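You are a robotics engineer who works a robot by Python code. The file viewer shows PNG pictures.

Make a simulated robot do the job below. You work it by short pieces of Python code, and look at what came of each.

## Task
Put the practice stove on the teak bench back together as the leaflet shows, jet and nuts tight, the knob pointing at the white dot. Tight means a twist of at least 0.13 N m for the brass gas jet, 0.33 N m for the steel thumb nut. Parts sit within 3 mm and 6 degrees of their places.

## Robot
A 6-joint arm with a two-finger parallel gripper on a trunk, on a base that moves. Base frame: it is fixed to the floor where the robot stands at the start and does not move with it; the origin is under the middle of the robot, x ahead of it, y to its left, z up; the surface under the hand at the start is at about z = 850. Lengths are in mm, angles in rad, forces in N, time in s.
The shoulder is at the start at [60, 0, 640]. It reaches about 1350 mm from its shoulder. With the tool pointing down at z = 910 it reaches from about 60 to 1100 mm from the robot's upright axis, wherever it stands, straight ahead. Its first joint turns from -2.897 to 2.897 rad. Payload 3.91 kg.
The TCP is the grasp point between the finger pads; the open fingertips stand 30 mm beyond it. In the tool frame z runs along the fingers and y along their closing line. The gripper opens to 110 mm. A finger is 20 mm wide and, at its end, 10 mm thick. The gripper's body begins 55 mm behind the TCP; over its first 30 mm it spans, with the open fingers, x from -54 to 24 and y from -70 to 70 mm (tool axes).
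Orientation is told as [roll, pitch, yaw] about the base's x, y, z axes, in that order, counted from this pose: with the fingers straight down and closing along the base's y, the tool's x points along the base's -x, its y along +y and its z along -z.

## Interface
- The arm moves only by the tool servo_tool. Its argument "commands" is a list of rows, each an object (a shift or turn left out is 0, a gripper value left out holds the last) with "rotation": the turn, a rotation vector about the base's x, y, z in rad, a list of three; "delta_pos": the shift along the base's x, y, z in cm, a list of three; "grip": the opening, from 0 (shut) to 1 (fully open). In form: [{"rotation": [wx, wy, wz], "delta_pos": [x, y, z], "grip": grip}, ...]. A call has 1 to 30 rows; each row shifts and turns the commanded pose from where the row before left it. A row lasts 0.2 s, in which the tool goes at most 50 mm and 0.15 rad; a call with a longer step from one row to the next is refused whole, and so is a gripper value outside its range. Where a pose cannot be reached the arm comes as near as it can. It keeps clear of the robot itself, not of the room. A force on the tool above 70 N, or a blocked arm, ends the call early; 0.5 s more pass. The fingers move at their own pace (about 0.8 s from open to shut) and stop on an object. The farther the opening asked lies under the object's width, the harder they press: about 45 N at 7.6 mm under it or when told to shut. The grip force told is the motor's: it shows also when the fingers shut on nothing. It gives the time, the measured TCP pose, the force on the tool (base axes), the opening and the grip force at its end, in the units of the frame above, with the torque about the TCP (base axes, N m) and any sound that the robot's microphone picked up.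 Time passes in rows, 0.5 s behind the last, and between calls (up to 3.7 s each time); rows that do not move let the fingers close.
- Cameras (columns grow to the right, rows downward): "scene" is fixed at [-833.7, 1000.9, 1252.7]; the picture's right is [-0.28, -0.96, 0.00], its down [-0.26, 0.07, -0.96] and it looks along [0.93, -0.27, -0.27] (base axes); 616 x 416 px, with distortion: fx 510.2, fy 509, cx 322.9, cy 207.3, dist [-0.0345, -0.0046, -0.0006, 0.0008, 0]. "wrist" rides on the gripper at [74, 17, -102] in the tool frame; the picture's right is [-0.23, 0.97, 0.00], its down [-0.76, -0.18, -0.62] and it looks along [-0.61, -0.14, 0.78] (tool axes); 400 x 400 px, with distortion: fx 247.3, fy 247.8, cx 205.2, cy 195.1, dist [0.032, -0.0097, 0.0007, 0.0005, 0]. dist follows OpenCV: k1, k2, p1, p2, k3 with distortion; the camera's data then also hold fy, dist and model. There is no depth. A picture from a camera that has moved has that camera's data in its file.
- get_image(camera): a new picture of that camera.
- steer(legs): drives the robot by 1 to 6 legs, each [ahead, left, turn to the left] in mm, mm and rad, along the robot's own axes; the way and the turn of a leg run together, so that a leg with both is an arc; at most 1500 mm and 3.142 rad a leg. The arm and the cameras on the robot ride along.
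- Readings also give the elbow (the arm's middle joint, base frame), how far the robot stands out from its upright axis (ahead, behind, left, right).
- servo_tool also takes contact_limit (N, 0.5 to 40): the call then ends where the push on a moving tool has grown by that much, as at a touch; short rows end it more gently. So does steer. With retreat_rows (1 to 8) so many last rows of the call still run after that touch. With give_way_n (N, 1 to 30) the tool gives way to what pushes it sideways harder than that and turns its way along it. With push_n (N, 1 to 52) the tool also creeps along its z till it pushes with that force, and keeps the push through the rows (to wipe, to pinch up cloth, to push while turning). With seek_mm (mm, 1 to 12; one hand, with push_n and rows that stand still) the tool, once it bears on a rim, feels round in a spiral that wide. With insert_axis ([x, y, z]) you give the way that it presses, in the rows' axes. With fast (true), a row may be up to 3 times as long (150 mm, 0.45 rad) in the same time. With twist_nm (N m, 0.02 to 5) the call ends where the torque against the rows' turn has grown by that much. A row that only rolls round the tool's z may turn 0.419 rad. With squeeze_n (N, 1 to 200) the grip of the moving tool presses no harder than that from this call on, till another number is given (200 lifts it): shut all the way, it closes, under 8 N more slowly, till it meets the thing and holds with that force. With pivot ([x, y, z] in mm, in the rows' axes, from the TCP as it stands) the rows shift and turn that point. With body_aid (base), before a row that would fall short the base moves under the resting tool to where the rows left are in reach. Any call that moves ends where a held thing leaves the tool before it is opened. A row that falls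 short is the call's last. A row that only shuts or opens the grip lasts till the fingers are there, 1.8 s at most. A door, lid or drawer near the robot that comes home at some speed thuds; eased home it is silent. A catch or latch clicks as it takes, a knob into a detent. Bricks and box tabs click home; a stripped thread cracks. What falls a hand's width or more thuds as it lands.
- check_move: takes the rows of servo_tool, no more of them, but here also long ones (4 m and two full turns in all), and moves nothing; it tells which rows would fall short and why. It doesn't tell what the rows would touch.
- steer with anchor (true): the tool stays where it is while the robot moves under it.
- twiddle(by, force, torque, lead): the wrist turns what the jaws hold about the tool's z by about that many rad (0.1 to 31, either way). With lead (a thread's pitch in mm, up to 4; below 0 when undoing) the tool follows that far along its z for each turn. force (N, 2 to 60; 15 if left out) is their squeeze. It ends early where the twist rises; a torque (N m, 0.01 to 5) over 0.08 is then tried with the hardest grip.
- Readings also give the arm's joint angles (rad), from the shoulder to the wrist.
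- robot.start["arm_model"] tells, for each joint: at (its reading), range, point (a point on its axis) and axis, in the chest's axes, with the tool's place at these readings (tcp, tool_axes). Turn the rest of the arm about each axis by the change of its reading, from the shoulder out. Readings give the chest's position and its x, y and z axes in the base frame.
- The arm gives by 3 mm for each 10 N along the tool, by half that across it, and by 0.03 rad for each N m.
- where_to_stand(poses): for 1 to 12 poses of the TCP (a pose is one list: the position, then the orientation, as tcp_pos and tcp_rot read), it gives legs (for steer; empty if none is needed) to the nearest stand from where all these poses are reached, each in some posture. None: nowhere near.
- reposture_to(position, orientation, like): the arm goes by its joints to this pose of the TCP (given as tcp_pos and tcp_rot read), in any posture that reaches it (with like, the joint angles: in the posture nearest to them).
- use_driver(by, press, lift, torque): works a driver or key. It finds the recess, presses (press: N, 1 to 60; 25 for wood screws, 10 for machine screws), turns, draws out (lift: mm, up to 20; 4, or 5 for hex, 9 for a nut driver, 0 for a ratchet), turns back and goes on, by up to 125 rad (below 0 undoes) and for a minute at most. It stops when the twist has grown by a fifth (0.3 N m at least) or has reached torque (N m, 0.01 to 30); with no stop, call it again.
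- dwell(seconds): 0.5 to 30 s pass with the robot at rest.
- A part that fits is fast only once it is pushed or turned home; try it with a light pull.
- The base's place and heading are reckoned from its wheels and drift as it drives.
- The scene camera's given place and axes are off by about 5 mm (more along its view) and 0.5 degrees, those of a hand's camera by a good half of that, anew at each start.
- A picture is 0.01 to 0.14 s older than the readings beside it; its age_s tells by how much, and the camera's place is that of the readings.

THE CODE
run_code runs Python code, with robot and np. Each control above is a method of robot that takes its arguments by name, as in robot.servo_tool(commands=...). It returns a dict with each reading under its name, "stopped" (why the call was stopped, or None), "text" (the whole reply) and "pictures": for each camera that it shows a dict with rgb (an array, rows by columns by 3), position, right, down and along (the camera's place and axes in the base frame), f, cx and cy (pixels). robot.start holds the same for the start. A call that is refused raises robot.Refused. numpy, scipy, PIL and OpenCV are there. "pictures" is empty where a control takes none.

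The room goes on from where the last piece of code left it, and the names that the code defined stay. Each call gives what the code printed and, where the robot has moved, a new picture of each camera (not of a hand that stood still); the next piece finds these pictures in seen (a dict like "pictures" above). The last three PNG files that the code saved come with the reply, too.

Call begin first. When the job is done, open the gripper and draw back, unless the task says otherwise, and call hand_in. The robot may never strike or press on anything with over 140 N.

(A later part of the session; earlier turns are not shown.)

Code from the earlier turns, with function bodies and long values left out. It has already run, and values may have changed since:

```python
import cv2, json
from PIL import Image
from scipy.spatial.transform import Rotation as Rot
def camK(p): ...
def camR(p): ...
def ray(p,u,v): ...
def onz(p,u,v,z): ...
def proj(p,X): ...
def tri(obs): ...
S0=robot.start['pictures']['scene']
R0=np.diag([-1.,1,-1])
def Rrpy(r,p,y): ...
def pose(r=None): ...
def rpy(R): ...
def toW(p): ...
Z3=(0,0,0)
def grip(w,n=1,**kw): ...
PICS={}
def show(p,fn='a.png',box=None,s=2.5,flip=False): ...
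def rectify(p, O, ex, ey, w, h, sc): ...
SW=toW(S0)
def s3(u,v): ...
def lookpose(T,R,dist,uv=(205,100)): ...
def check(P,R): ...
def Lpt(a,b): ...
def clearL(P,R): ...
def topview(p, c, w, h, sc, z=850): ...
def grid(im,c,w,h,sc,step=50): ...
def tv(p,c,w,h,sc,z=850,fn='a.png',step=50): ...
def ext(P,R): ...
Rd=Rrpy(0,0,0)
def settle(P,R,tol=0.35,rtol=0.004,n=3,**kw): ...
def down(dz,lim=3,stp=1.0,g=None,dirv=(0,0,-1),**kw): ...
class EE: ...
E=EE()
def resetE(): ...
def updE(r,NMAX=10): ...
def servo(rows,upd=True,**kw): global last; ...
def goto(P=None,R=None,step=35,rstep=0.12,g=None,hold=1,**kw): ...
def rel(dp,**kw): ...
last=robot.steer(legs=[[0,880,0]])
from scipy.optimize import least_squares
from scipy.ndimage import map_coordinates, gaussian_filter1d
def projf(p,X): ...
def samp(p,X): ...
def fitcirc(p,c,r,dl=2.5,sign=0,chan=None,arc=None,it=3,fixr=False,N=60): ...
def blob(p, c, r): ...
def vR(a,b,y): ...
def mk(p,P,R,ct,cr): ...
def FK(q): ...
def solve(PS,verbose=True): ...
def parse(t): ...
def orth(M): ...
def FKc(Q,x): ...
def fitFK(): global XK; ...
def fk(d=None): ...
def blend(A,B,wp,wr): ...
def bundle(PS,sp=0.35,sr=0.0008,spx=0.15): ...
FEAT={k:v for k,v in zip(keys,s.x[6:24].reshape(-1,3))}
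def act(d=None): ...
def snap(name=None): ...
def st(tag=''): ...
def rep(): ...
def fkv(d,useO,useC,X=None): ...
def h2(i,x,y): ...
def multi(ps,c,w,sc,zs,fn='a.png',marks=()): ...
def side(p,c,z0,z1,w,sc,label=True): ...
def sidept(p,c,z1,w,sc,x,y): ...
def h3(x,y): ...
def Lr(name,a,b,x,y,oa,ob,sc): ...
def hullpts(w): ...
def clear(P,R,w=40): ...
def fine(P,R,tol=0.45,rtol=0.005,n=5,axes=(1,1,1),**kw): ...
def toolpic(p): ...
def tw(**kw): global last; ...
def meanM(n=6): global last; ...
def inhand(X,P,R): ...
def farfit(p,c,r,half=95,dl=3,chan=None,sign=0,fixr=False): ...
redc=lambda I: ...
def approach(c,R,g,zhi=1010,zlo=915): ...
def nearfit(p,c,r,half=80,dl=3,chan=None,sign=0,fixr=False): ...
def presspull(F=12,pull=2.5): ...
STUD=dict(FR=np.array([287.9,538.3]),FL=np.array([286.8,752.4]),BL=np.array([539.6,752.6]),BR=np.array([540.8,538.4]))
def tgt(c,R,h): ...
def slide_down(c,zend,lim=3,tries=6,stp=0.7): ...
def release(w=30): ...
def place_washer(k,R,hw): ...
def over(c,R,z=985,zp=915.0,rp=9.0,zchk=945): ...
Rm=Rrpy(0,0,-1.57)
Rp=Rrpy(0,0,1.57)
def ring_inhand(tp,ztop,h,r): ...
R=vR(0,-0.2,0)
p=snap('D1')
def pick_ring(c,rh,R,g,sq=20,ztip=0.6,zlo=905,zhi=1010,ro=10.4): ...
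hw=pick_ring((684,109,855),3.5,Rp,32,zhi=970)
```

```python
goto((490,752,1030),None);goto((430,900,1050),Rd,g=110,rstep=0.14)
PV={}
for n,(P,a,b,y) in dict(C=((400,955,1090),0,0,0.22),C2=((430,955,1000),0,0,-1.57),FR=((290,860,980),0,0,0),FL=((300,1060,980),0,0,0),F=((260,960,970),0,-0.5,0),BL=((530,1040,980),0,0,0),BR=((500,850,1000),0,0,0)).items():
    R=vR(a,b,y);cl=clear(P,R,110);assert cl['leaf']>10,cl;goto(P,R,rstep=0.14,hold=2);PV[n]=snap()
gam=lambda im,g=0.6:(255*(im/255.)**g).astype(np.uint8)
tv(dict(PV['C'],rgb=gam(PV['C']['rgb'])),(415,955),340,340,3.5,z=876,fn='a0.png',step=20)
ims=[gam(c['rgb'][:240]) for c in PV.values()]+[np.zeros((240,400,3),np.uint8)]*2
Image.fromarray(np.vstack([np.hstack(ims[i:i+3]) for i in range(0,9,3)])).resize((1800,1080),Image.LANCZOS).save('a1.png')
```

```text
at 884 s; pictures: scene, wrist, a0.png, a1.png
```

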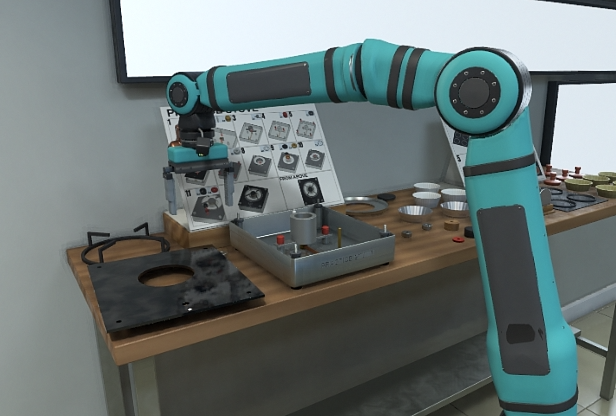

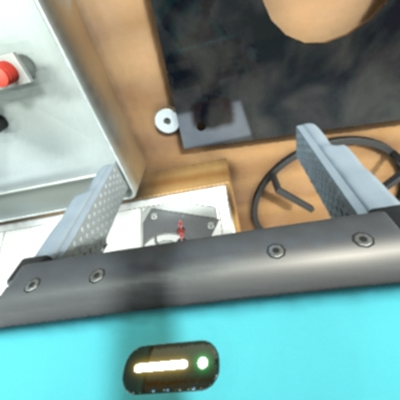

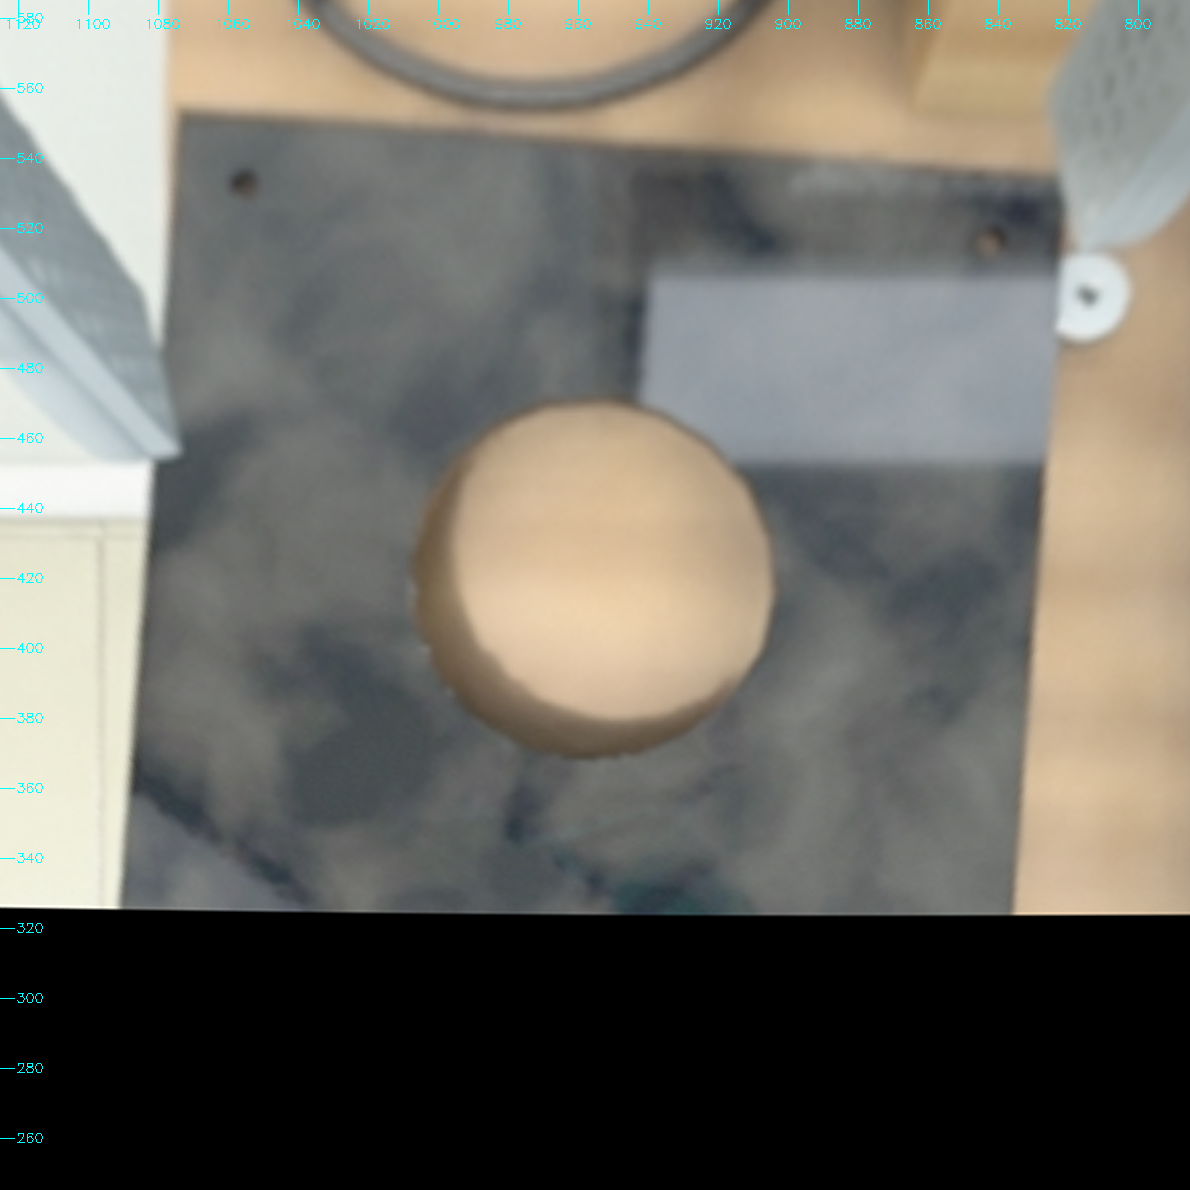

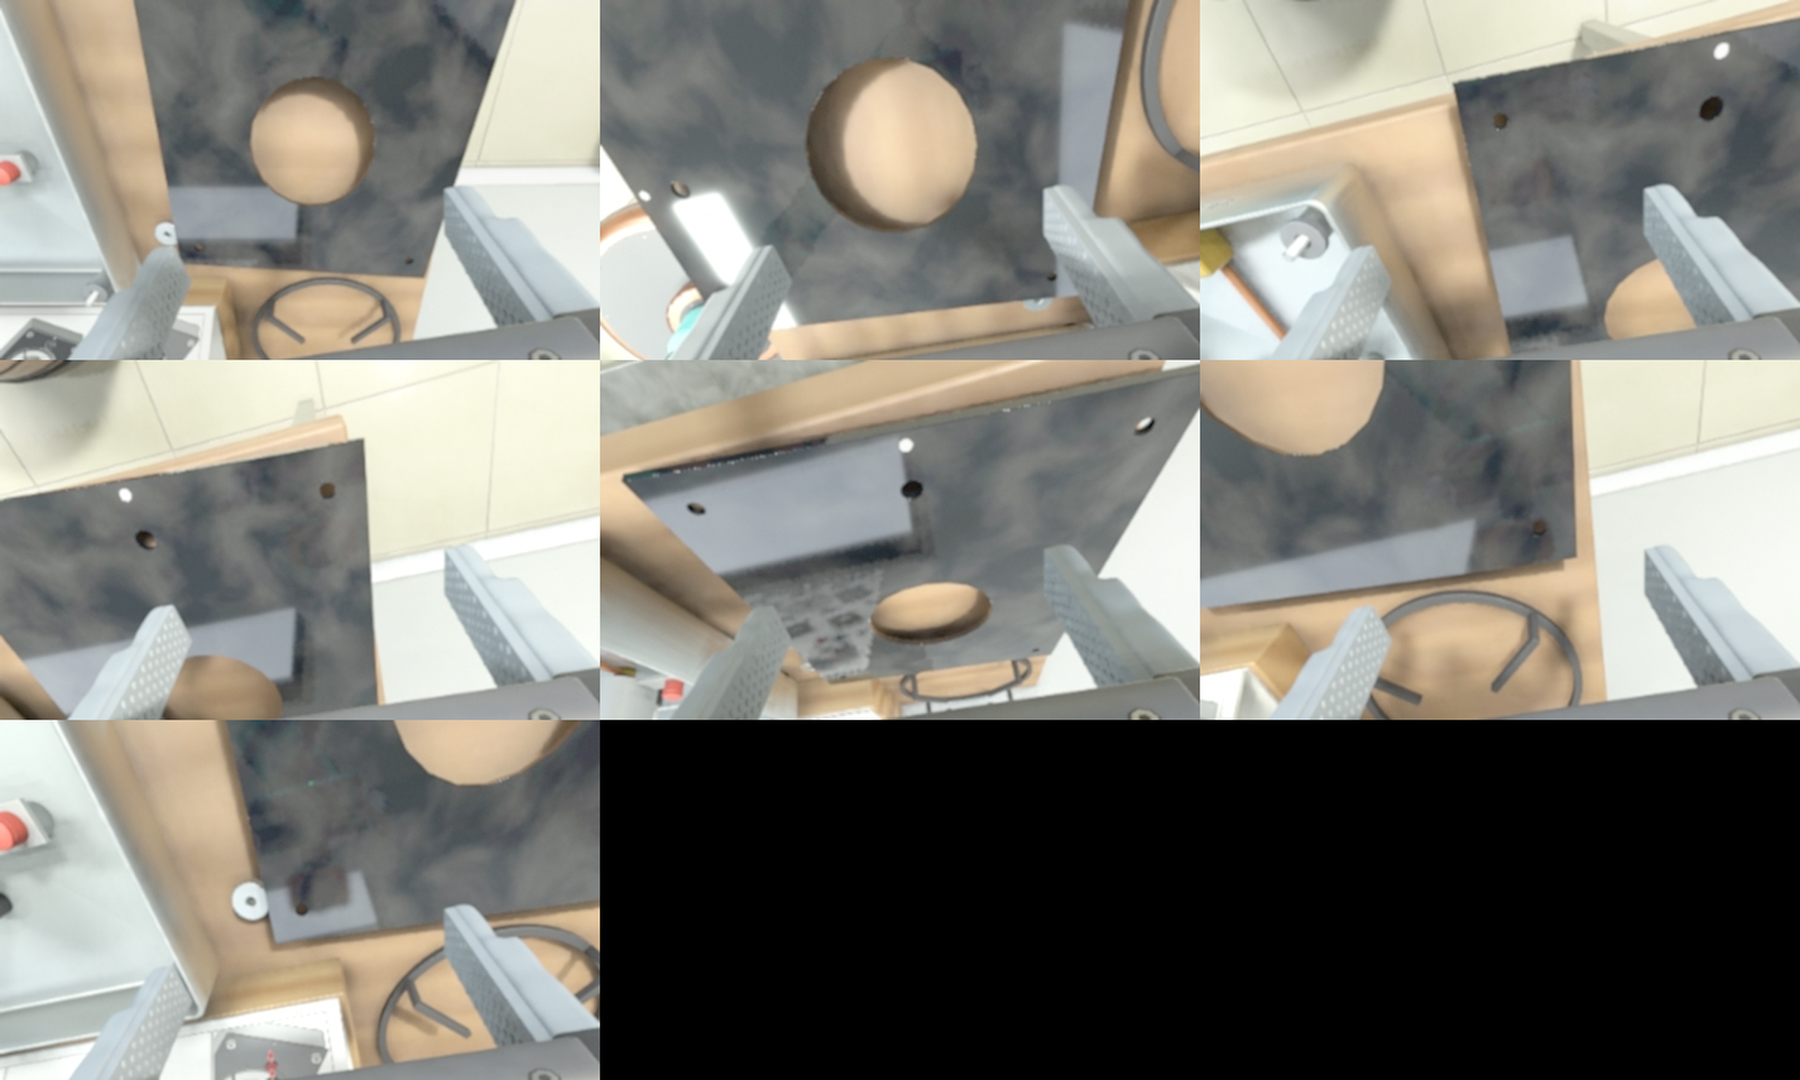

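```python
PL=list(PV.values())
def h4(x,y):
    i=int(x//600)+3*int(y//360);return (PL[i],(x%600+.5)/1.5-.5,(y%360+.5)/1.5-.5)
PT={}
for n,o in dict(hFR=[(1500,121),(696,509)],hFL=[(327,490),(1144,424)],sp=[(1711,107),(146,539),(912,489),(680,188)],dot=[(1721,50),(125,495),(906,444),(644,196)],hBL=[(409,261),(1539,527),(1036,650)],hBR=[(199,247),(301,909),(1051,276)],cFR=[(1453,84),(622,478)],cBL=[(424,276),(1576,556)]).items():
    X,e=tri([h4(*t) for t in o]);print(n,X.round(1),e);PT[n]=X
for k in('C','C2'):
    f=fitcirc(PV[k],(420,955,876),52,dl=4,N=120);print(f['c'],f['r'],f['inl'])
U=PICS['U0']
Image.fromarray(np.hstack([multi([dict(PV[v],rgb=gam(PV[v]['rgb']))],PT[k],50,8,[876],None,(4,)) for k,v in(('hFR','FR'),('hFL','FL'),('hBL','BL'),('hBR','BR'))])).save('a.png')
```

```text
hFR [263.4 860.6 876.6] [array([-0.1, -0.1]), array([0.1, 0.1])]
hFL [ 278.2 1073.   875.9] [array([-0.1,  0.1]), array([ 0.1, -0.2])]
sp [281.6 966.5 876.2] [array([ 0.2, -0. ]), array([0.4, 0.4]), array([ 0.5, -0.8]), array([0.3, 0.9])]
dot [256.8 967.9 877.1] [array([ 0.4, -0.5]), array([0.1, 0.2]), array([-0.3,  0.2]), array([ 0.2, -0. ])]
hBL [ 531.4 1055.1  877.4] [array([ 0.1, -0.4]), array([-0.5,  0.9]), array([0.3, 0. ])]
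hBR [515.6 842.2 875.8] [array([-0.3, -0.1]), array([ 0.4, -0.7]), array([0.7, 0. ])]
cFR [242.  841.3 873.7] [array([-0.5, -0.5]), array([0.9, 0.4])]
cBL [ 553.4 1074.6  874.7] [array([-0.2,  0.2]), array([ 0.2, -0.4])]
[418.528 955.838 876.   ] 50.80684822976126 0.6333333333333333
[418.94  956.213 876.   ] 51.442104642892296 0.725
at 884 s; pictures: a.png
```

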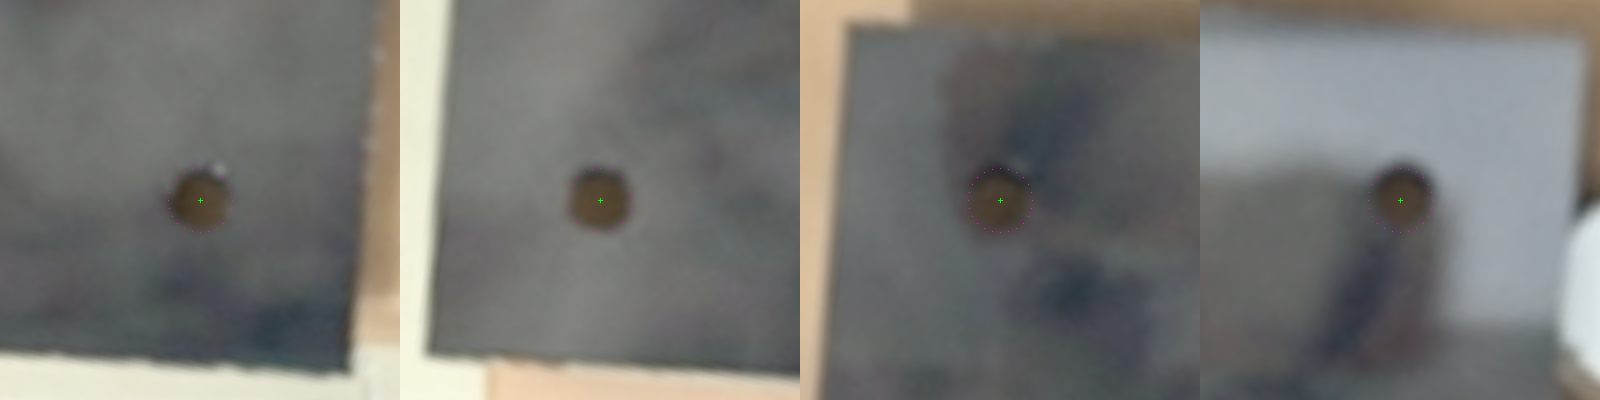

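```python
def Rz(a): return Rot.from_rotvec([0,0,a]).as_matrix()
PC=np.mean([PT[k] for k in('hFR','hFL','hBL','hBR')],0);PC[2]=876;PY=-0.072
G=PC+Rz(PY)@[22.6,-89.0,0];Rg=Rrpy(0,0,PY);print(G,clear((G[0],G[1],894),Rg,92))
goto((G[0],G[1],1000),Rg,g=92);goto((G[0],G[1],920),Rg);fine((G[0],G[1],920),Rg)
goto((G[0],G[1],894),Rg,step=3,contact_limit=3);print(fine((G[0],G[1],894),Rg));st()
p=snap('P0');tv(dict(p,rgb=gam(p['rgb'])),(410,890),240,170,5,z=876,step=10)
```

```text
[413.298 867.352 876.   ] {'leaf': 83.2, 'wall': 235.1, 'bodyz': 930.0}
[-0.34  0.75  0.54]
 E [414.3 869.2 894. ] | act [412.96 868.11 894.54] [-0.002 -0.001 -0.072] F [-0.3 -0.1  0.3] M [ 0.05  0.02 -0.02] w 92.5 gf 0.0 j7 0.658 []
at 894 s; pictures: scene, wrist, a.png
```

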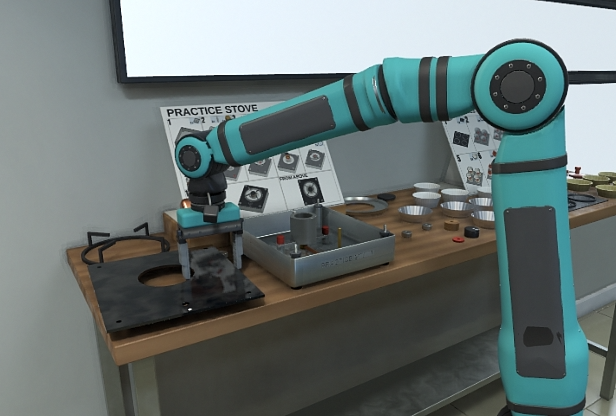

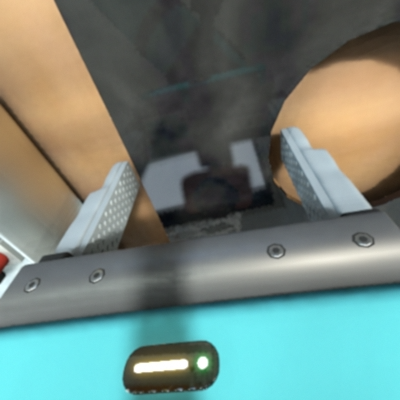

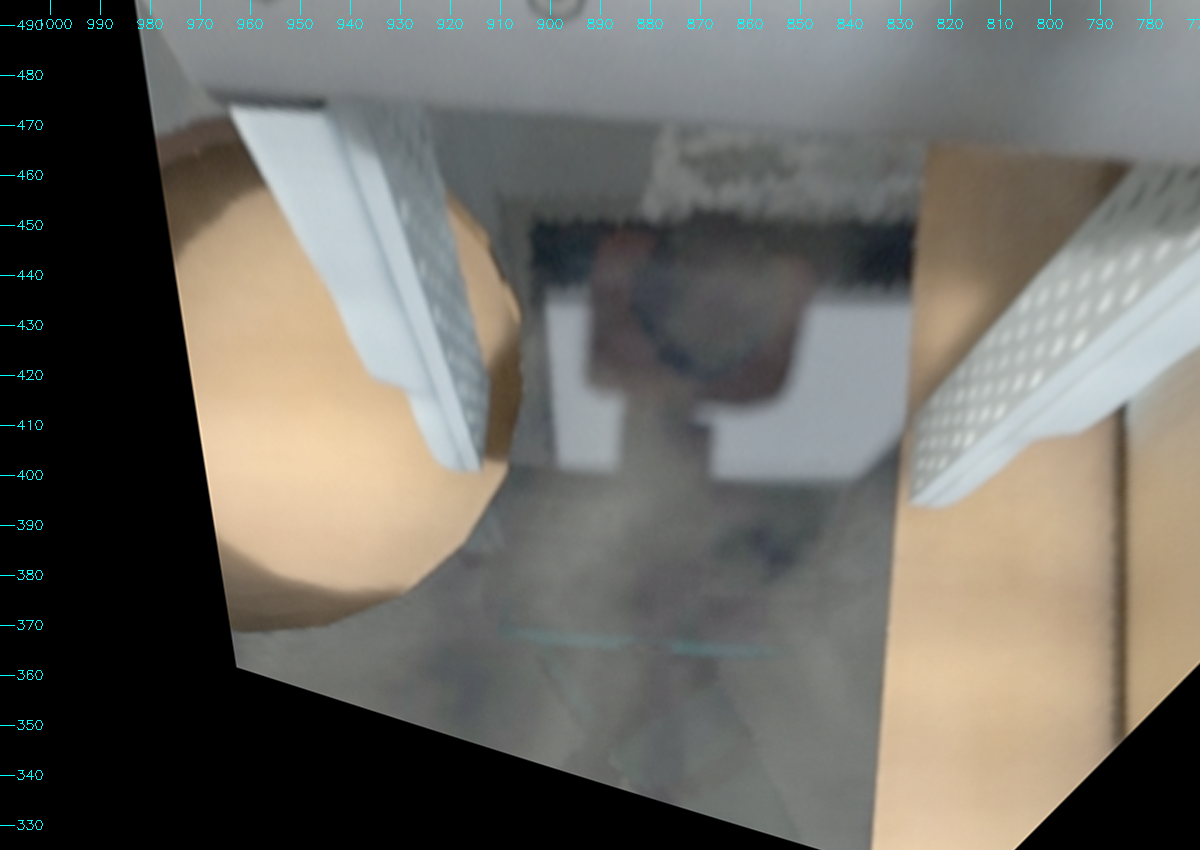

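```python
grip(0,squeeze_n=20);st();grip(0,n=3,squeeze_n=200);st();Pg,Rgg=act();p1=snap('P1')
for k in range(6):
    servo([((0,0,1.25),Z3,None)]*2+[(Z3,Z3,None)]*2,upd=False);st()
p2=snap('P2')
```

```text
E [414.3 869.2 894. ] | act [413.22 867.53 894.71] [ 0.002 -0.003 -0.07 ] F [-1.  -0.9  0.4] M [ 0.04 -0.11 -0.02] w 76.9 gf 17.9 j7 0.654 ['mean force: [0.06, -0.11, 0.19]']
 E [414.3 869.2 894. ] | act [413.74 867.33 893.5 ] [ 0.002 -0.002 -0.072] F [-0.4  1.2  0.8] M [ 0.18 -0.11  0.08] w 76.4 gf 44.1 j7 0.654 ['mean force: [-0.98, -0.98, 1.34]']
 E [414.3 869.2 896.5] | act [412.67 868.25 895.78] [-0.003 -0.003 -0.072] F [ 0.  -0.2 -4.8] M [-0.1  -0.03  0.  ] w 76.4 gf 44.3 j7 0.658 ['mean force: [0.8, -1.27, -4.18]']
 E [414.3 869.2 899. ] | act [412.98 867.91 896.78] [-0.01  -0.003 -0.072] F [ 1.4 -0.6 -7. ] M [-0.44  0.   -0.02] w 76.4 gf 43.6 j7 0.663 ['mean force: [0.37, -0.53, -6.03]']
 E [414.3 869.2 901.5] | act [413.4  867.52 898.8 ] [-0.018 -0.005 -0.07 ] F [-0.4  0.  -8. ] M [-0.57 -0.06 -0.02] w 76.4 gf 44.3 j7 0.665 ['mean force: [0.31, -0.45, -7.44]']
 E [414.3 869.2 904. ] | act [413.6  867.   901.04] [-0.018 -0.007 -0.071] F [ 0.5  0.2 -7.9] M [-0.67 -0.08  0.  ] w 76.4 gf 44.2 j7 0.667 ['mean force: [0.11, -0.09, -7.61]']
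 E [414.3 869.2 906.5] | act [414.11 866.72 906.07] [-0.005 -0.002 -0.071] F [ 0.2 -0.1 -7.7] M [-0.72 -0.15  0.  ] w 76.4 gf 44.0 j7 0.656 ['mean force: [0.18, 0.6, -8.03]']
 E [414.3 869.2 909. ] | act [413.93 865.59 909.63] [ 0.004 -0.005 -0.071] F [-1.   0.2 -7.5] M [-0.72 -0.15 -0.01] w 76.4 gf 43.6 j7 0.653 ['mean force: [0.15, 0.03, -7.82]']
at 901 s; pictures: scene, wrist
```

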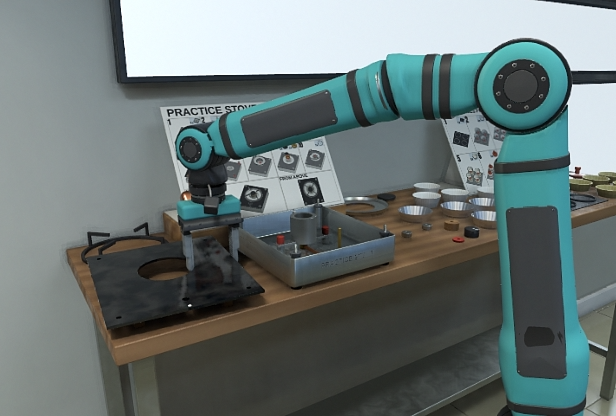

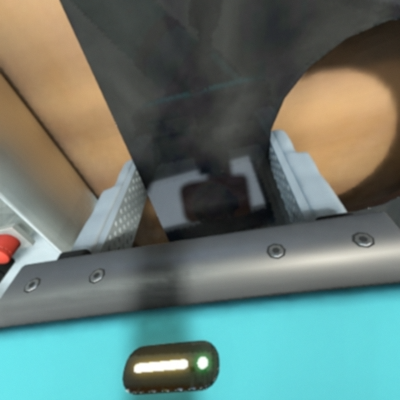

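```python
E.load=7.9
def plate_edges(p):
    tp=toolpic(p);z=876-Pg[2]
    # big hole, near arc (top edge is the silhouette there)
    f=fitcirc(tp,(0,89.5,z),52,dl=4,arc=[(150,250)],N=200,fixr=True)
    ds=np.arange(-75,-18,2.);t=np.arange(-44,-33,0.1)
    X=np.stack(np.broadcast_arrays(ds[:,None],t[None,:],z),-1);I,_=samp(tp,X);g=np.abs(np.gradient(gaussian_filter1d(I.mean(-1),2,axis=1),axis=1));e=t[g.argmax(1)]
    k=np.polyfit(ds,e,1);return f['c'].round(2),round(f['inl'],2),k.round(4),np.std(np.polyval(k,ds)-e).round(2)
last=robot.dwell(seconds=8);st();p3=snap('P3')
for p in(p1,p2,p3): print(plate_edges(p))
sc=toW(robot.get_image(camera='scene')['pictures']['scene'])
show(sc,'a0.png',box=(70,225,290,350),s=6)
d=np.abs(p3['rgb'].astype(int)-p1['rgb']).astype(np.uint8)
Image.fromarray(np.hstack([gam(p1['rgb'][:240]),gam(p3['rgb'][:240])])).resize((1600,480),Image.LANCZOS).save('a1.png')
```

```text
E [414.3 869.2 909. ] | act [413.94 865.63 909.59] [ 0.004 -0.005 -0.071] F [ 0.7  0.1 -6.3] M [-0.7  -0.13  0.01] w 76.4 gf 43.9 j7 0.653 ['mean force: [0.06, 0.01, -7.93]']
(array([  0.66,  89.35, -17.5 ]), np.float64(0.76), array([ -0.   , -37.812]), np.float64(0.04))
(array([  0.04,  88.89, -17.5 ]), np.float64(0.75), array([ -0.022, -37.932]), np.float64(0.05))
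(array([ -0.04,  88.87, -17.5 ]), np.float64(0.75), array([ -0.025, -37.974]), np.float64(0.04))
at 909 s; pictures: scene, wrist, a0.png, a1.png
```

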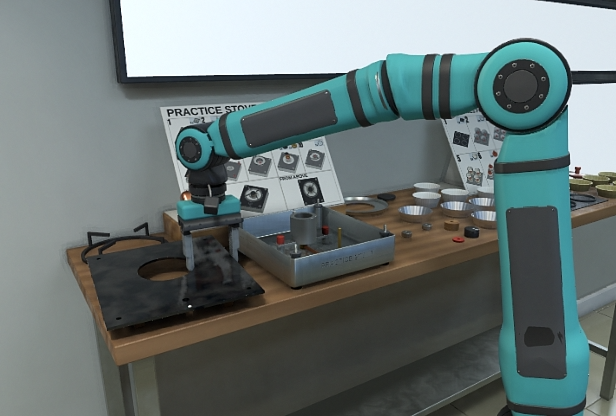

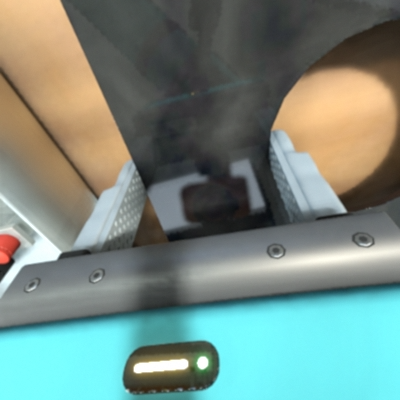

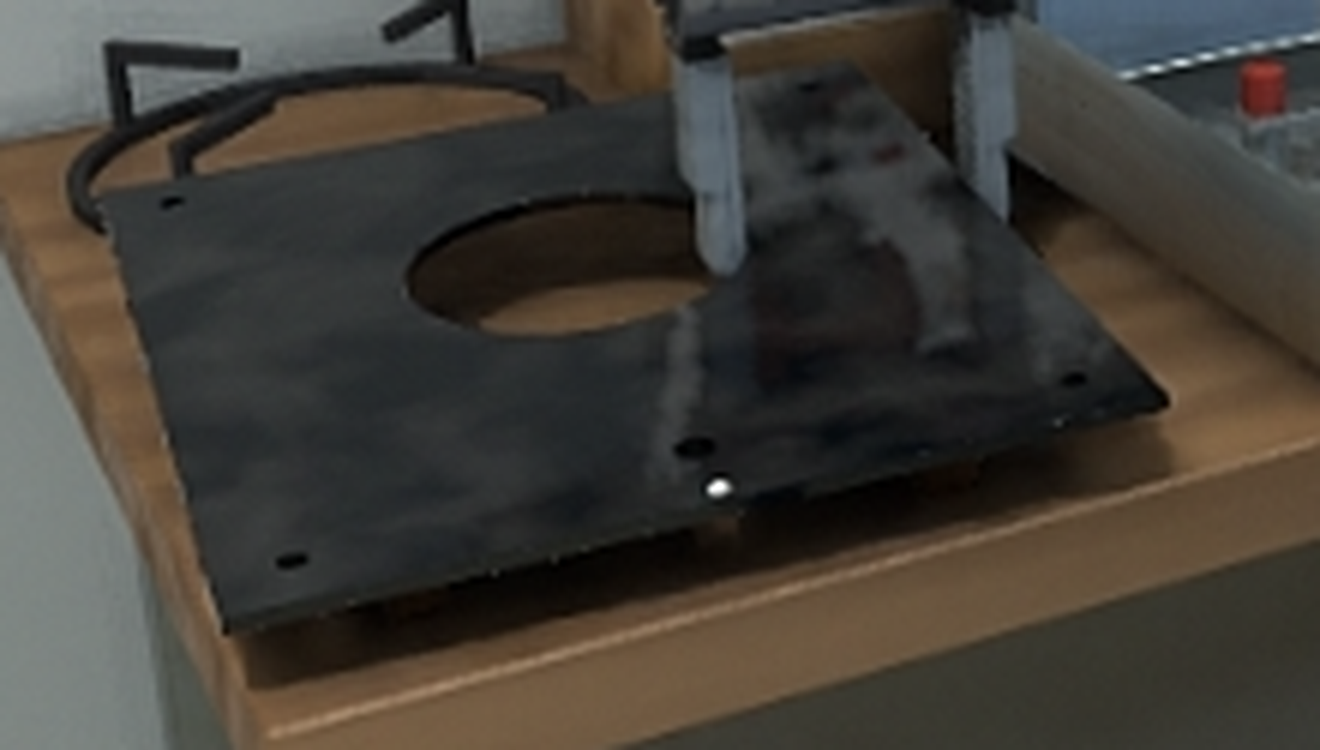

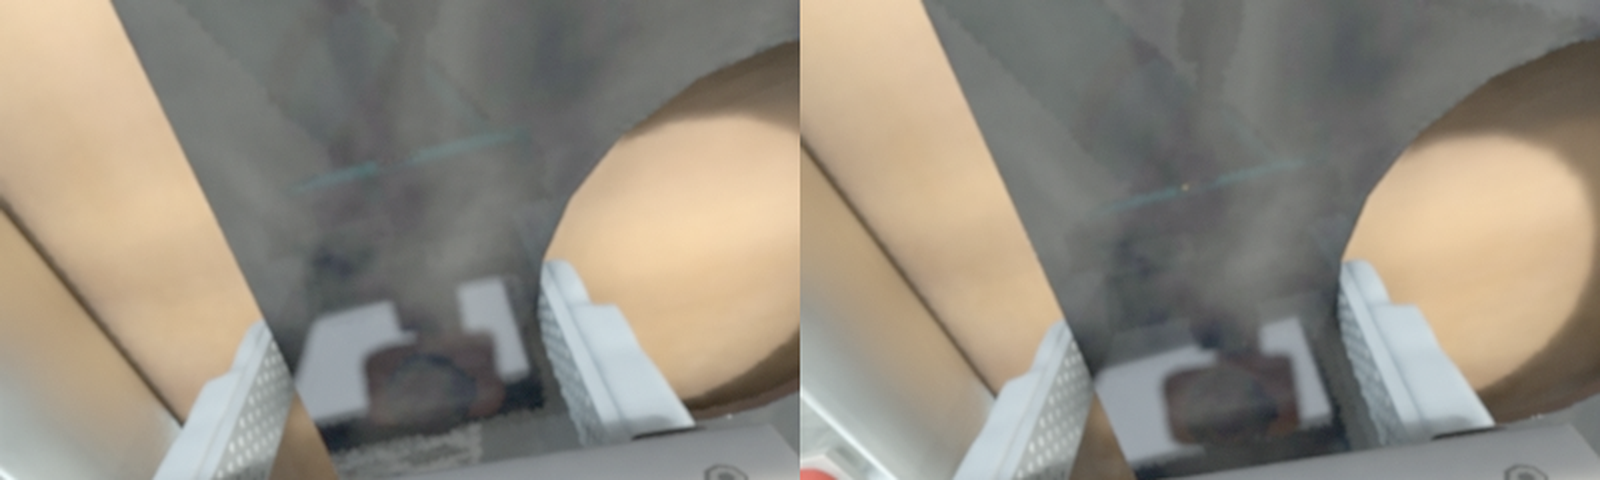

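```python
for k in range(2):
    servo([((0,0,1.0),Z3,None)]*4+[(Z3,Z3,None)]*3,upd=False);st();print(meanM(5));p=snap();print(plate_edges(p))
sc=toW(robot.get_image(camera='scene')['pictures']['scene'])
show(sc,'a0.png',box=(70,225,290,350),s=6)
```

```text
E [414.3 869.2 913. ] | act [412.23 865.69 911.96] [ 0.002 -0.003 -0.07 ] F [-0.8 -0.2 -8.9] M [-0.74 -0.15  0.02] w 76.4 gf 43.9 j7 0.653 ['mean force: [0.28, -0.05, -8.11]']
(array([-0.1, -0.2, -8.1]), array([-0.74 , -0.129,  0.002]))
(array([ -0.04,  88.87, -17.5 ]), np.float64(0.71), array([ -0.026, -37.962]), np.float64(0.04))
 E [414.3 869.2 917. ] | act [412.81 866.45 917.38] [ 0.004 -0.005 -0.071] F [ 0.8 -0.3 -7.6] M [-0.74 -0.14  0.01] w 76.4 gf 43.8 j7 0.654 ['mean force: [-0.34, 0.01, -8.17]']
(array([-0.2,  0. , -8. ]), array([-0.742, -0.122,  0.012]))
(array([ -0.13,  88.89, -17.5 ]), np.float64(0.69), array([ -0.026, -37.967]), np.float64(0.06))
at 917 s; pictures: scene, wrist, a0.png
```

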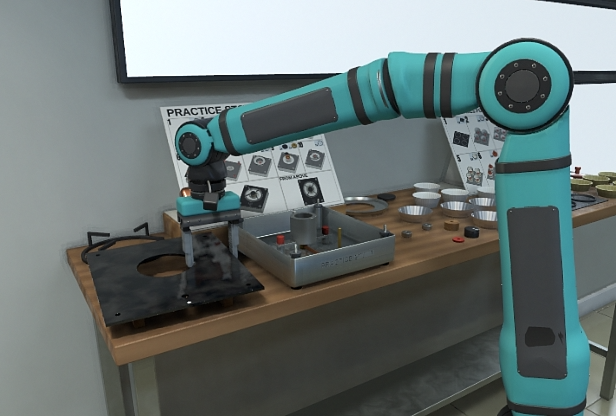

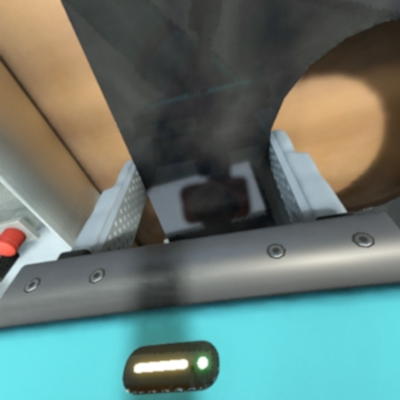

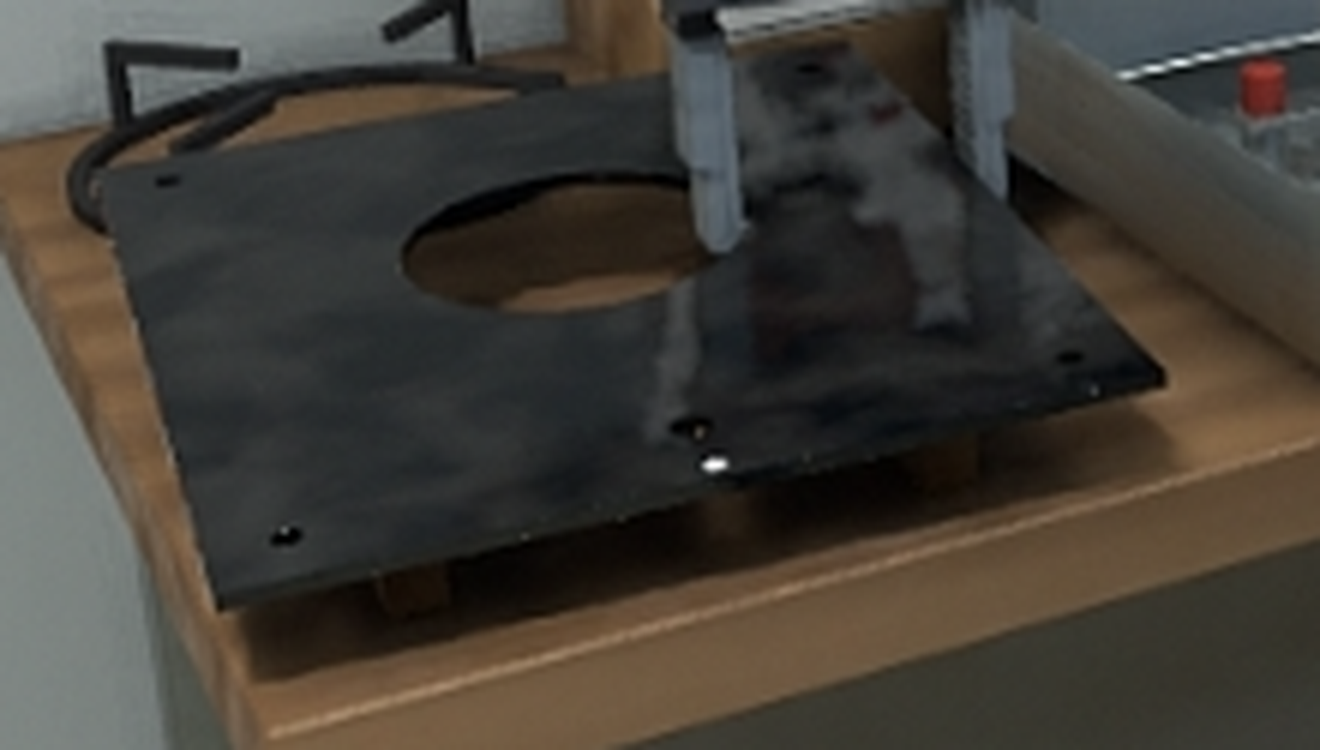

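```python
def blobc(im,uv,sign=-1,r=(3,2),ch=None):
    g=im.astype(float).mean(-1) if ch is None else ch(im.astype(float))
    u,v=uv
    for it in range(4):
        yy,xx=np.mgrid[int(v)-7:int(v)+9,int(u)-9:int(u)+11];q=((xx-u)/r[0])**2+((yy-v)/r[1])**2
        w=g[yy,xx];bg=np.median(w[(q>1.6)&(q<3.2)]);a=np.clip(sign*(w-bg),0,None)*np.clip(1.7-q,0,1);a=a**1.5
        u,v=(a*xx).sum()/a.sum(),(a*yy).sum()/a.sum()
    return np.array([u,v])
PM=dict(hFR=(-126.5,-106.7),hFL=(-126.5,106.7),hBL=(126.5,106.7),hBR=(126.5,-106.7),sp=(-115.9,0),dot=(-140.8,0))
for k in PM: print(k,(Rz(PY).T@(PT[k]-PC)).round(1))
g3=dict(hFR=(748,877),hFL=(357,964),hBL=(298,801),hBR=(617,745),sp=(556,911),dot=(569,928))
X3=[];U2=[]
for k,v in g3.items():
    X3.append(PC+Rz(PY)@[*PM[k],0]);U2.append(blobc(S0['rgb'],s3(*v),1 if k=='dot' else -1))
def s9(x,y): return (330+(x+.5)/9-.5,170+(y+.5)/9-.5)
for X,uv in [(FEAT['wA'],s9(726,698)),(FEAT['wB'],s9(981,573)),(FEAT['rw'],s9(1158,621)),((*STUD['FR'],936.5),s9(497,495)),((299.7,644.9,942),s9(88,523)),((683,110,855),s9(701,225)),((*STUD['BL'],936.5),(150+(620+.5)/7-.5,90+(862+.5)/7-.5)),((*STUD['BR'],936.5),(150+(1177+.5)/7-.5,90+(762+.5)/7-.5)),((*STUD['FL'],936.5),s3(887,734))]:
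    X3.append(np.array(X,float));U2.append(np.array(uv))
X3=np.array(X3);U2=np.array(U2)
def scam(x,rgb=None):
    q=dict(SW);M=Rot.from_rotvec(x[3:]).as_matrix()@camR(SW).T;q['position']=SW['position']+x[:3];q['right'],q['down'],q['along']=M.T
    if rgb is not None:q['rgb']=rgb
    return q
s=least_squares(lambda x:(projf(scam(x),X3)-U2).ravel(),np.zeros(6),loss='soft_l1',f_scale=0.3);XS=s.x;print(XS,s.fun.reshape(-1,2).round(2).tolist())
def scene(): return scam(XS,robot.get_image(camera='scene')['pictures']['scene']['rgb'])
sc=scam(XS,sc['rgb'])
def s6(x,y): return (70+(x+.5)/6-.5,225+(y+.5)/6-.5)
g6=dict(hFR=(1071,357),hFL=(286,536),hBL=(168,181),hBR=(811,68),dot=(715,464))
UV={k:blobc(sc['rgb'],s6(*v),1 if k=='dot' else -1) for k,v in g6.items()}
Pa,Ra=act()
Gm=np.array([22.6,-88.9,0])
def platepose(x,Pa,Ra):
    Rp_=Ra@R0@Rot.from_rotvec(x[3:]).as_matrix();O=Pa+Ra@R0@x[:3]
    return lambda m:O+Rp_@(np.array([m[0],m[1],0])-Gm)
def f(x):
    F=platepose(x,Pa,Ra)
    return np.r_[np.concatenate([projf(sc,F(PM[k]))-UV[k] for k in UV])/0.3,(x[:3]-[0,0,-17.8])/[0.7,0.3,1.0],x[5]/0.004]
s=least_squares(f,[0,0,-17.5,0,-0.05,0]);XP=s.x;print(XP.round(4),(s.fun[:10]*0.3).round(2))
```

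```text
hFR [-126.4 -106.5    0.6]
hFL [-126.9  106.4   -0.1]
hBL [126.8 106.8   1.4]
hBR [ 126.5 -106.7   -0.2]
sp [-115.9    0.4    0.2]
dot [-140.7   -0.     1.1]
[ -8.18  -18.602  -1.095   0.002  -0.003   0.021] [[0.05, 0.13], [-0.28, -0.11], [0.08, -0.21], [0.33, 0.5], [0.77, 0.13], [0.03, 0.34], [0.07, -0.16], [0.07, 0.25], [0.03, -0.0], [-0.11, -0.8], [-0.29, 1.02], [-0.17, 0.23], [-0.3, -0.83], [0.27, -0.14], [-0.17, -0.92]]
[  0.254   0.5   -19.449  -0.019  -0.045  -0.003] [ 0.26 -0.13  0.02 -0.17  0.34  0.02  0.07 -0.26  0.15  0.15]
at 917 s; pictures: none, as the robot has not moved
```

```python
SC=np.array([413.9,645.4]);SY=0.003
def handfor(C,yaw,x):
    Rx=Rot.from_rotvec(x[3:]).as_matrix();A=Rz(yaw)@Rx.T   # A = Ra@R0
    O=np.array(C)+Rz(yaw)@Gm
    return O-A@x[:3],A@R0
XP[2]=-19.0
def smooth(P,R,n):
    dp=np.array(P)-E.P;w=Rot.from_matrix(R@E.R.T).as_rotvec();t=np.linspace(0,1,n+1);u=np.diff(t*t*(3-2*t))
    servo([(dp*k,w*k,None) for k in u]+[(Z3,Z3,None)]*2);assert not last['stopped'],last['stopped']
P,R=handfor((PC[0],PC[1],970),PY,XP);smooth(P,R,20);st();print(plate_edges(snap()))
P,R=handfor((*SC,970),SY,XP);print(P,rpy(R),clear(P,R,80));smooth(P,R,28);st()
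p=snap('P5');print(plate_edges(p))
sc=scene();show(sc,'a0.png',box=(210,170,420,300),s=6)
```

```text
E [413.9 866.5 988.9] | act [412.98 863.79 988.46] [ 0.021  0.042 -0.068] F [-0.7 -0.3 -8. ] M [-0.77 -0.16 -0.02] w 76.4 gf 43.9 j7 0.628 ['mean force: [-0.13, -0.19, -8.0]']
(array([ -0.12,  88.8 , -17.5 ]), np.float64(0.6), array([ -0.028, -37.989]), np.float64(0.08))
[437.371 555.715 988.98 ] [0.019 0.045 0.007] {'leaf': 102.6, 'wall': 209.5, 'bodyz': 1020.6}
 E [437.4 555.6 988.9] | act [435.98 554.19 988.21] [0.022 0.043 0.007] F [-0.3  0.7 -8. ] M [-0.71 -0.2  -0.02] w 76.4 gf 44.2 j7 0.03 ['mean force: [0.0, 0.11, -8.21]']
(array([ -1.34,  86.6 , -17.5 ]), np.float64(0.36), array([ -0.058, -37.861]), np.float64(0.1))
at 929 s; pictures: scene, wrist, a0.png
```

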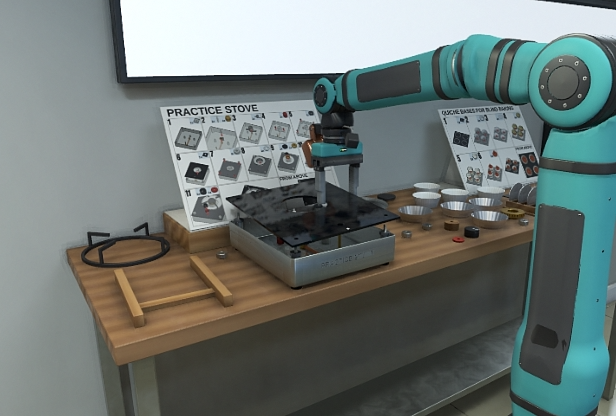

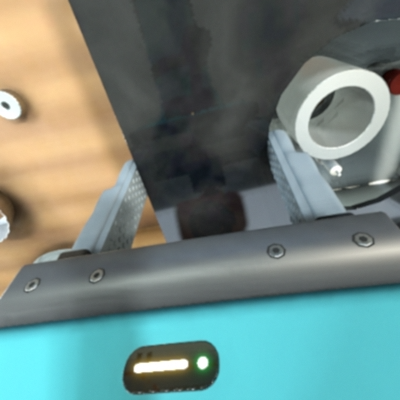

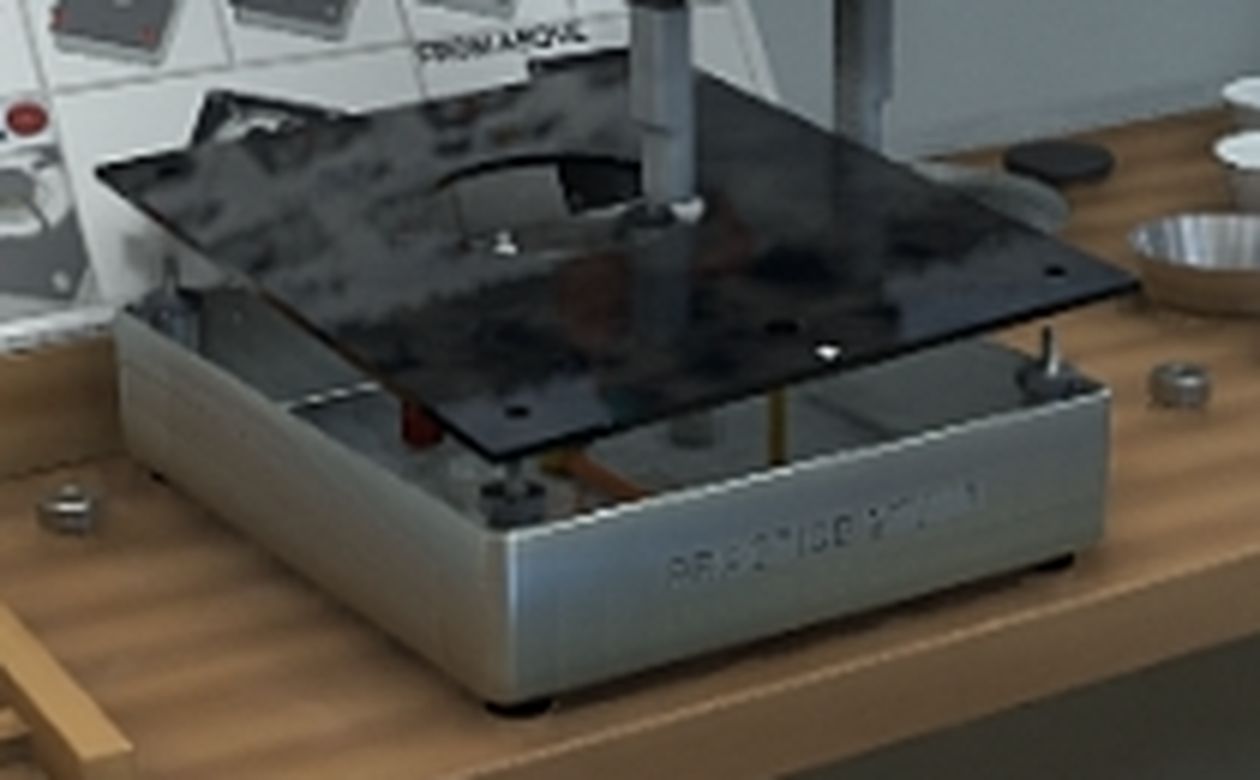

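```python
def s6b(x,y): return (210+(x+.5)/6-.5,170+(y+.5)/6-.5)
def fitplate(sc,UV,x0,Pa,Ra,slope=None):
    def f(x):
        F=platepose(x,Pa,Ra)
        r=[np.concatenate([projf(sc,F(PM[k]))-UV[k] for k in UV])/0.3,(x[:3]-[0,0,-19])/[0.8,0.4,1.2],[x[5]/0.008]]
        if slope is not None:
            Fh=platepose(x,np.zeros(3),R0);tp=toolpic(PICS['P5']);z=876-Pg[2]
            pts=np.array([onz(tp,*projf(tp,Fh((m,-126.7))),z) for m in(-50,0)]);k=np.polyfit(pts[:,0],pts[:,1],1);r.append([(k[0]-slope)/0.0015])
        return np.concatenate(r)
    s=least_squares(f,x0);print('x',s.x.round(4),(s.fun[:2*len(UV)]*0.3).round(2),s.fun[2*len(UV):].round(1));return s.x
g6=dict(hFR=(1055,271),hFL=(517,411),hBL=(165,172),sp=(781,328),dot=(827,351))
UV={k:blobc(sc['rgb'],s6b(*v),1 if k=='dot' else -1,r=(2.6,1.6)) for k,v in g6.items()}
Pa,Ra=act();XP2=fitplate(sc,UV,XP,Pa,Ra,-0.058);F=platepose(XP2,Pa,Ra)
for k in PM: print(k,F(PM[k]).round(1))
last=robot.dwell(seconds=3);print(plate_edges(snap()))
```

```text
x [  1.008   0.468 -19.948  -0.069  -0.132  -0.006] [ 0.15 -0.03  0.09  0.01  0.17  0.01  0.18 -0.23 -0.02  0.13] [ 1.3  1.2 -0.8 -0.8 -0.4]
hFR [287.6 537.  955.8]
hFL [288.  750.1 945.8]
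hBL [540.  750.7 968.3]
hBR [539.6 537.5 978.3]
sp [298.4 643.6 951.8]
dot [273.5 643.5 949.6]
(array([ -1.46,  86.64, -17.5 ]), np.float64(0.4), array([ -0.058, -37.84 ]), np.float64(0.09))
at 932 s; pictures: scene, wrist
```

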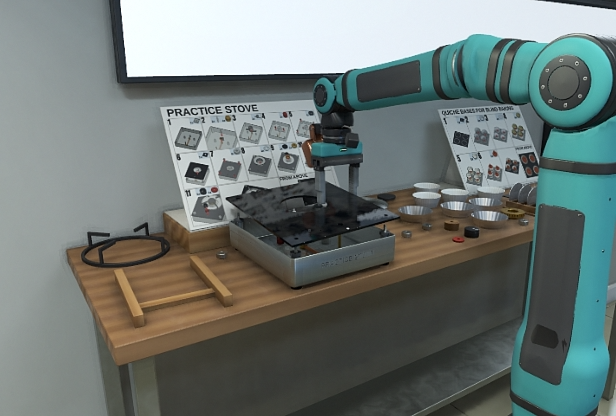

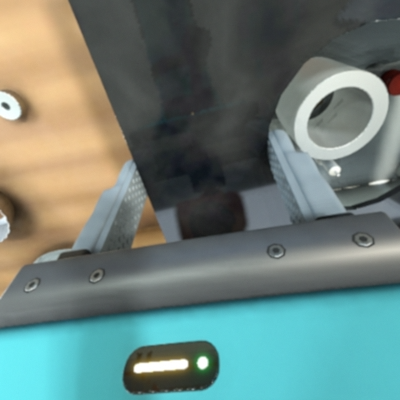

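```python
XP=XP2.copy();XP[0]=0.5
P,R=handfor((*SC,959),SY,XP);Pa,Ra=act();print(P,rpy(R),clear(P,R,80))
smooth(E.P+(P-Pa),Rot.from_matrix(R@Ra.T).as_matrix()@E.R,28);st()
p=snap('P6');print(plate_edges(p))
fb=fitcirc(p,(436.6,645.3,937.7),19.5,dl=3,sign=1,N=90);fo=fitcirc(p,fb['c'],28.5,dl=2,N=90);print(fb['c'],fb['r'],fb['inl'],fo['c'],fo['r'],fo['inl'])
Pa,Ra=act();F=platepose(XP,Pa,Ra)
im=cv2.resize(gam(p['rgb'],0.5),None,fx=4,fy=4,interpolation=cv2.INTER_CUBIC)
for m in [(22.6+52*np.cos(a),52*np.sin(a)) for a in np.radians(np.arange(0,360,5))]+[(x,-126.7) for x in range(-70,80,5)]:
    u=(projf(p,F(m))+.5)*4;cv2.circle(im,(int(u[0]),int(u[1])),1,(255,0,255),-1)
Image.fromarray(im[:1000]).save('a1.png')
sc=scene();show(sc,'a0.png',box=(210,170,420,300),s=6)
for k in PM: print(k,((projf(sc,F(PM[k]))-[210,170]+.5)*6).round(0))
```

```text
[438.898 554.745 978.761] [0.07  0.131 0.014] {'leaf': 84.6, 'wall': 201.0, 'bodyz': 1001.1}
 E [441.  555.  978.9] | act [439.02 551.69 978.4 ] [0.072 0.131 0.016] F [-0.9 -0.2 -8.1] M [-0.74 -0.25 -0.01] w 76.4 gf 44.0 j7 -0.003 ['mean force: [-0.11, 0.09, -8.08]']
(array([ -1.58,  86.79, -17.5 ]), np.float64(0.42), array([ -0.057, -37.782]), np.float64(0.11))
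[435.875 644.327 937.7  ] 19.702464795689522 1.0 [436.036 644.43  937.7  ] 28.653491635854333 0.9
hFR [1060.  263.]
hFL [524. 371.]
hBL [174. 194.]
hBR [655. 120.]
sp [788. 306.]
dot [834. 325.]
at 938 s; pictures: scene, wrist, a1.png, a0.png
```

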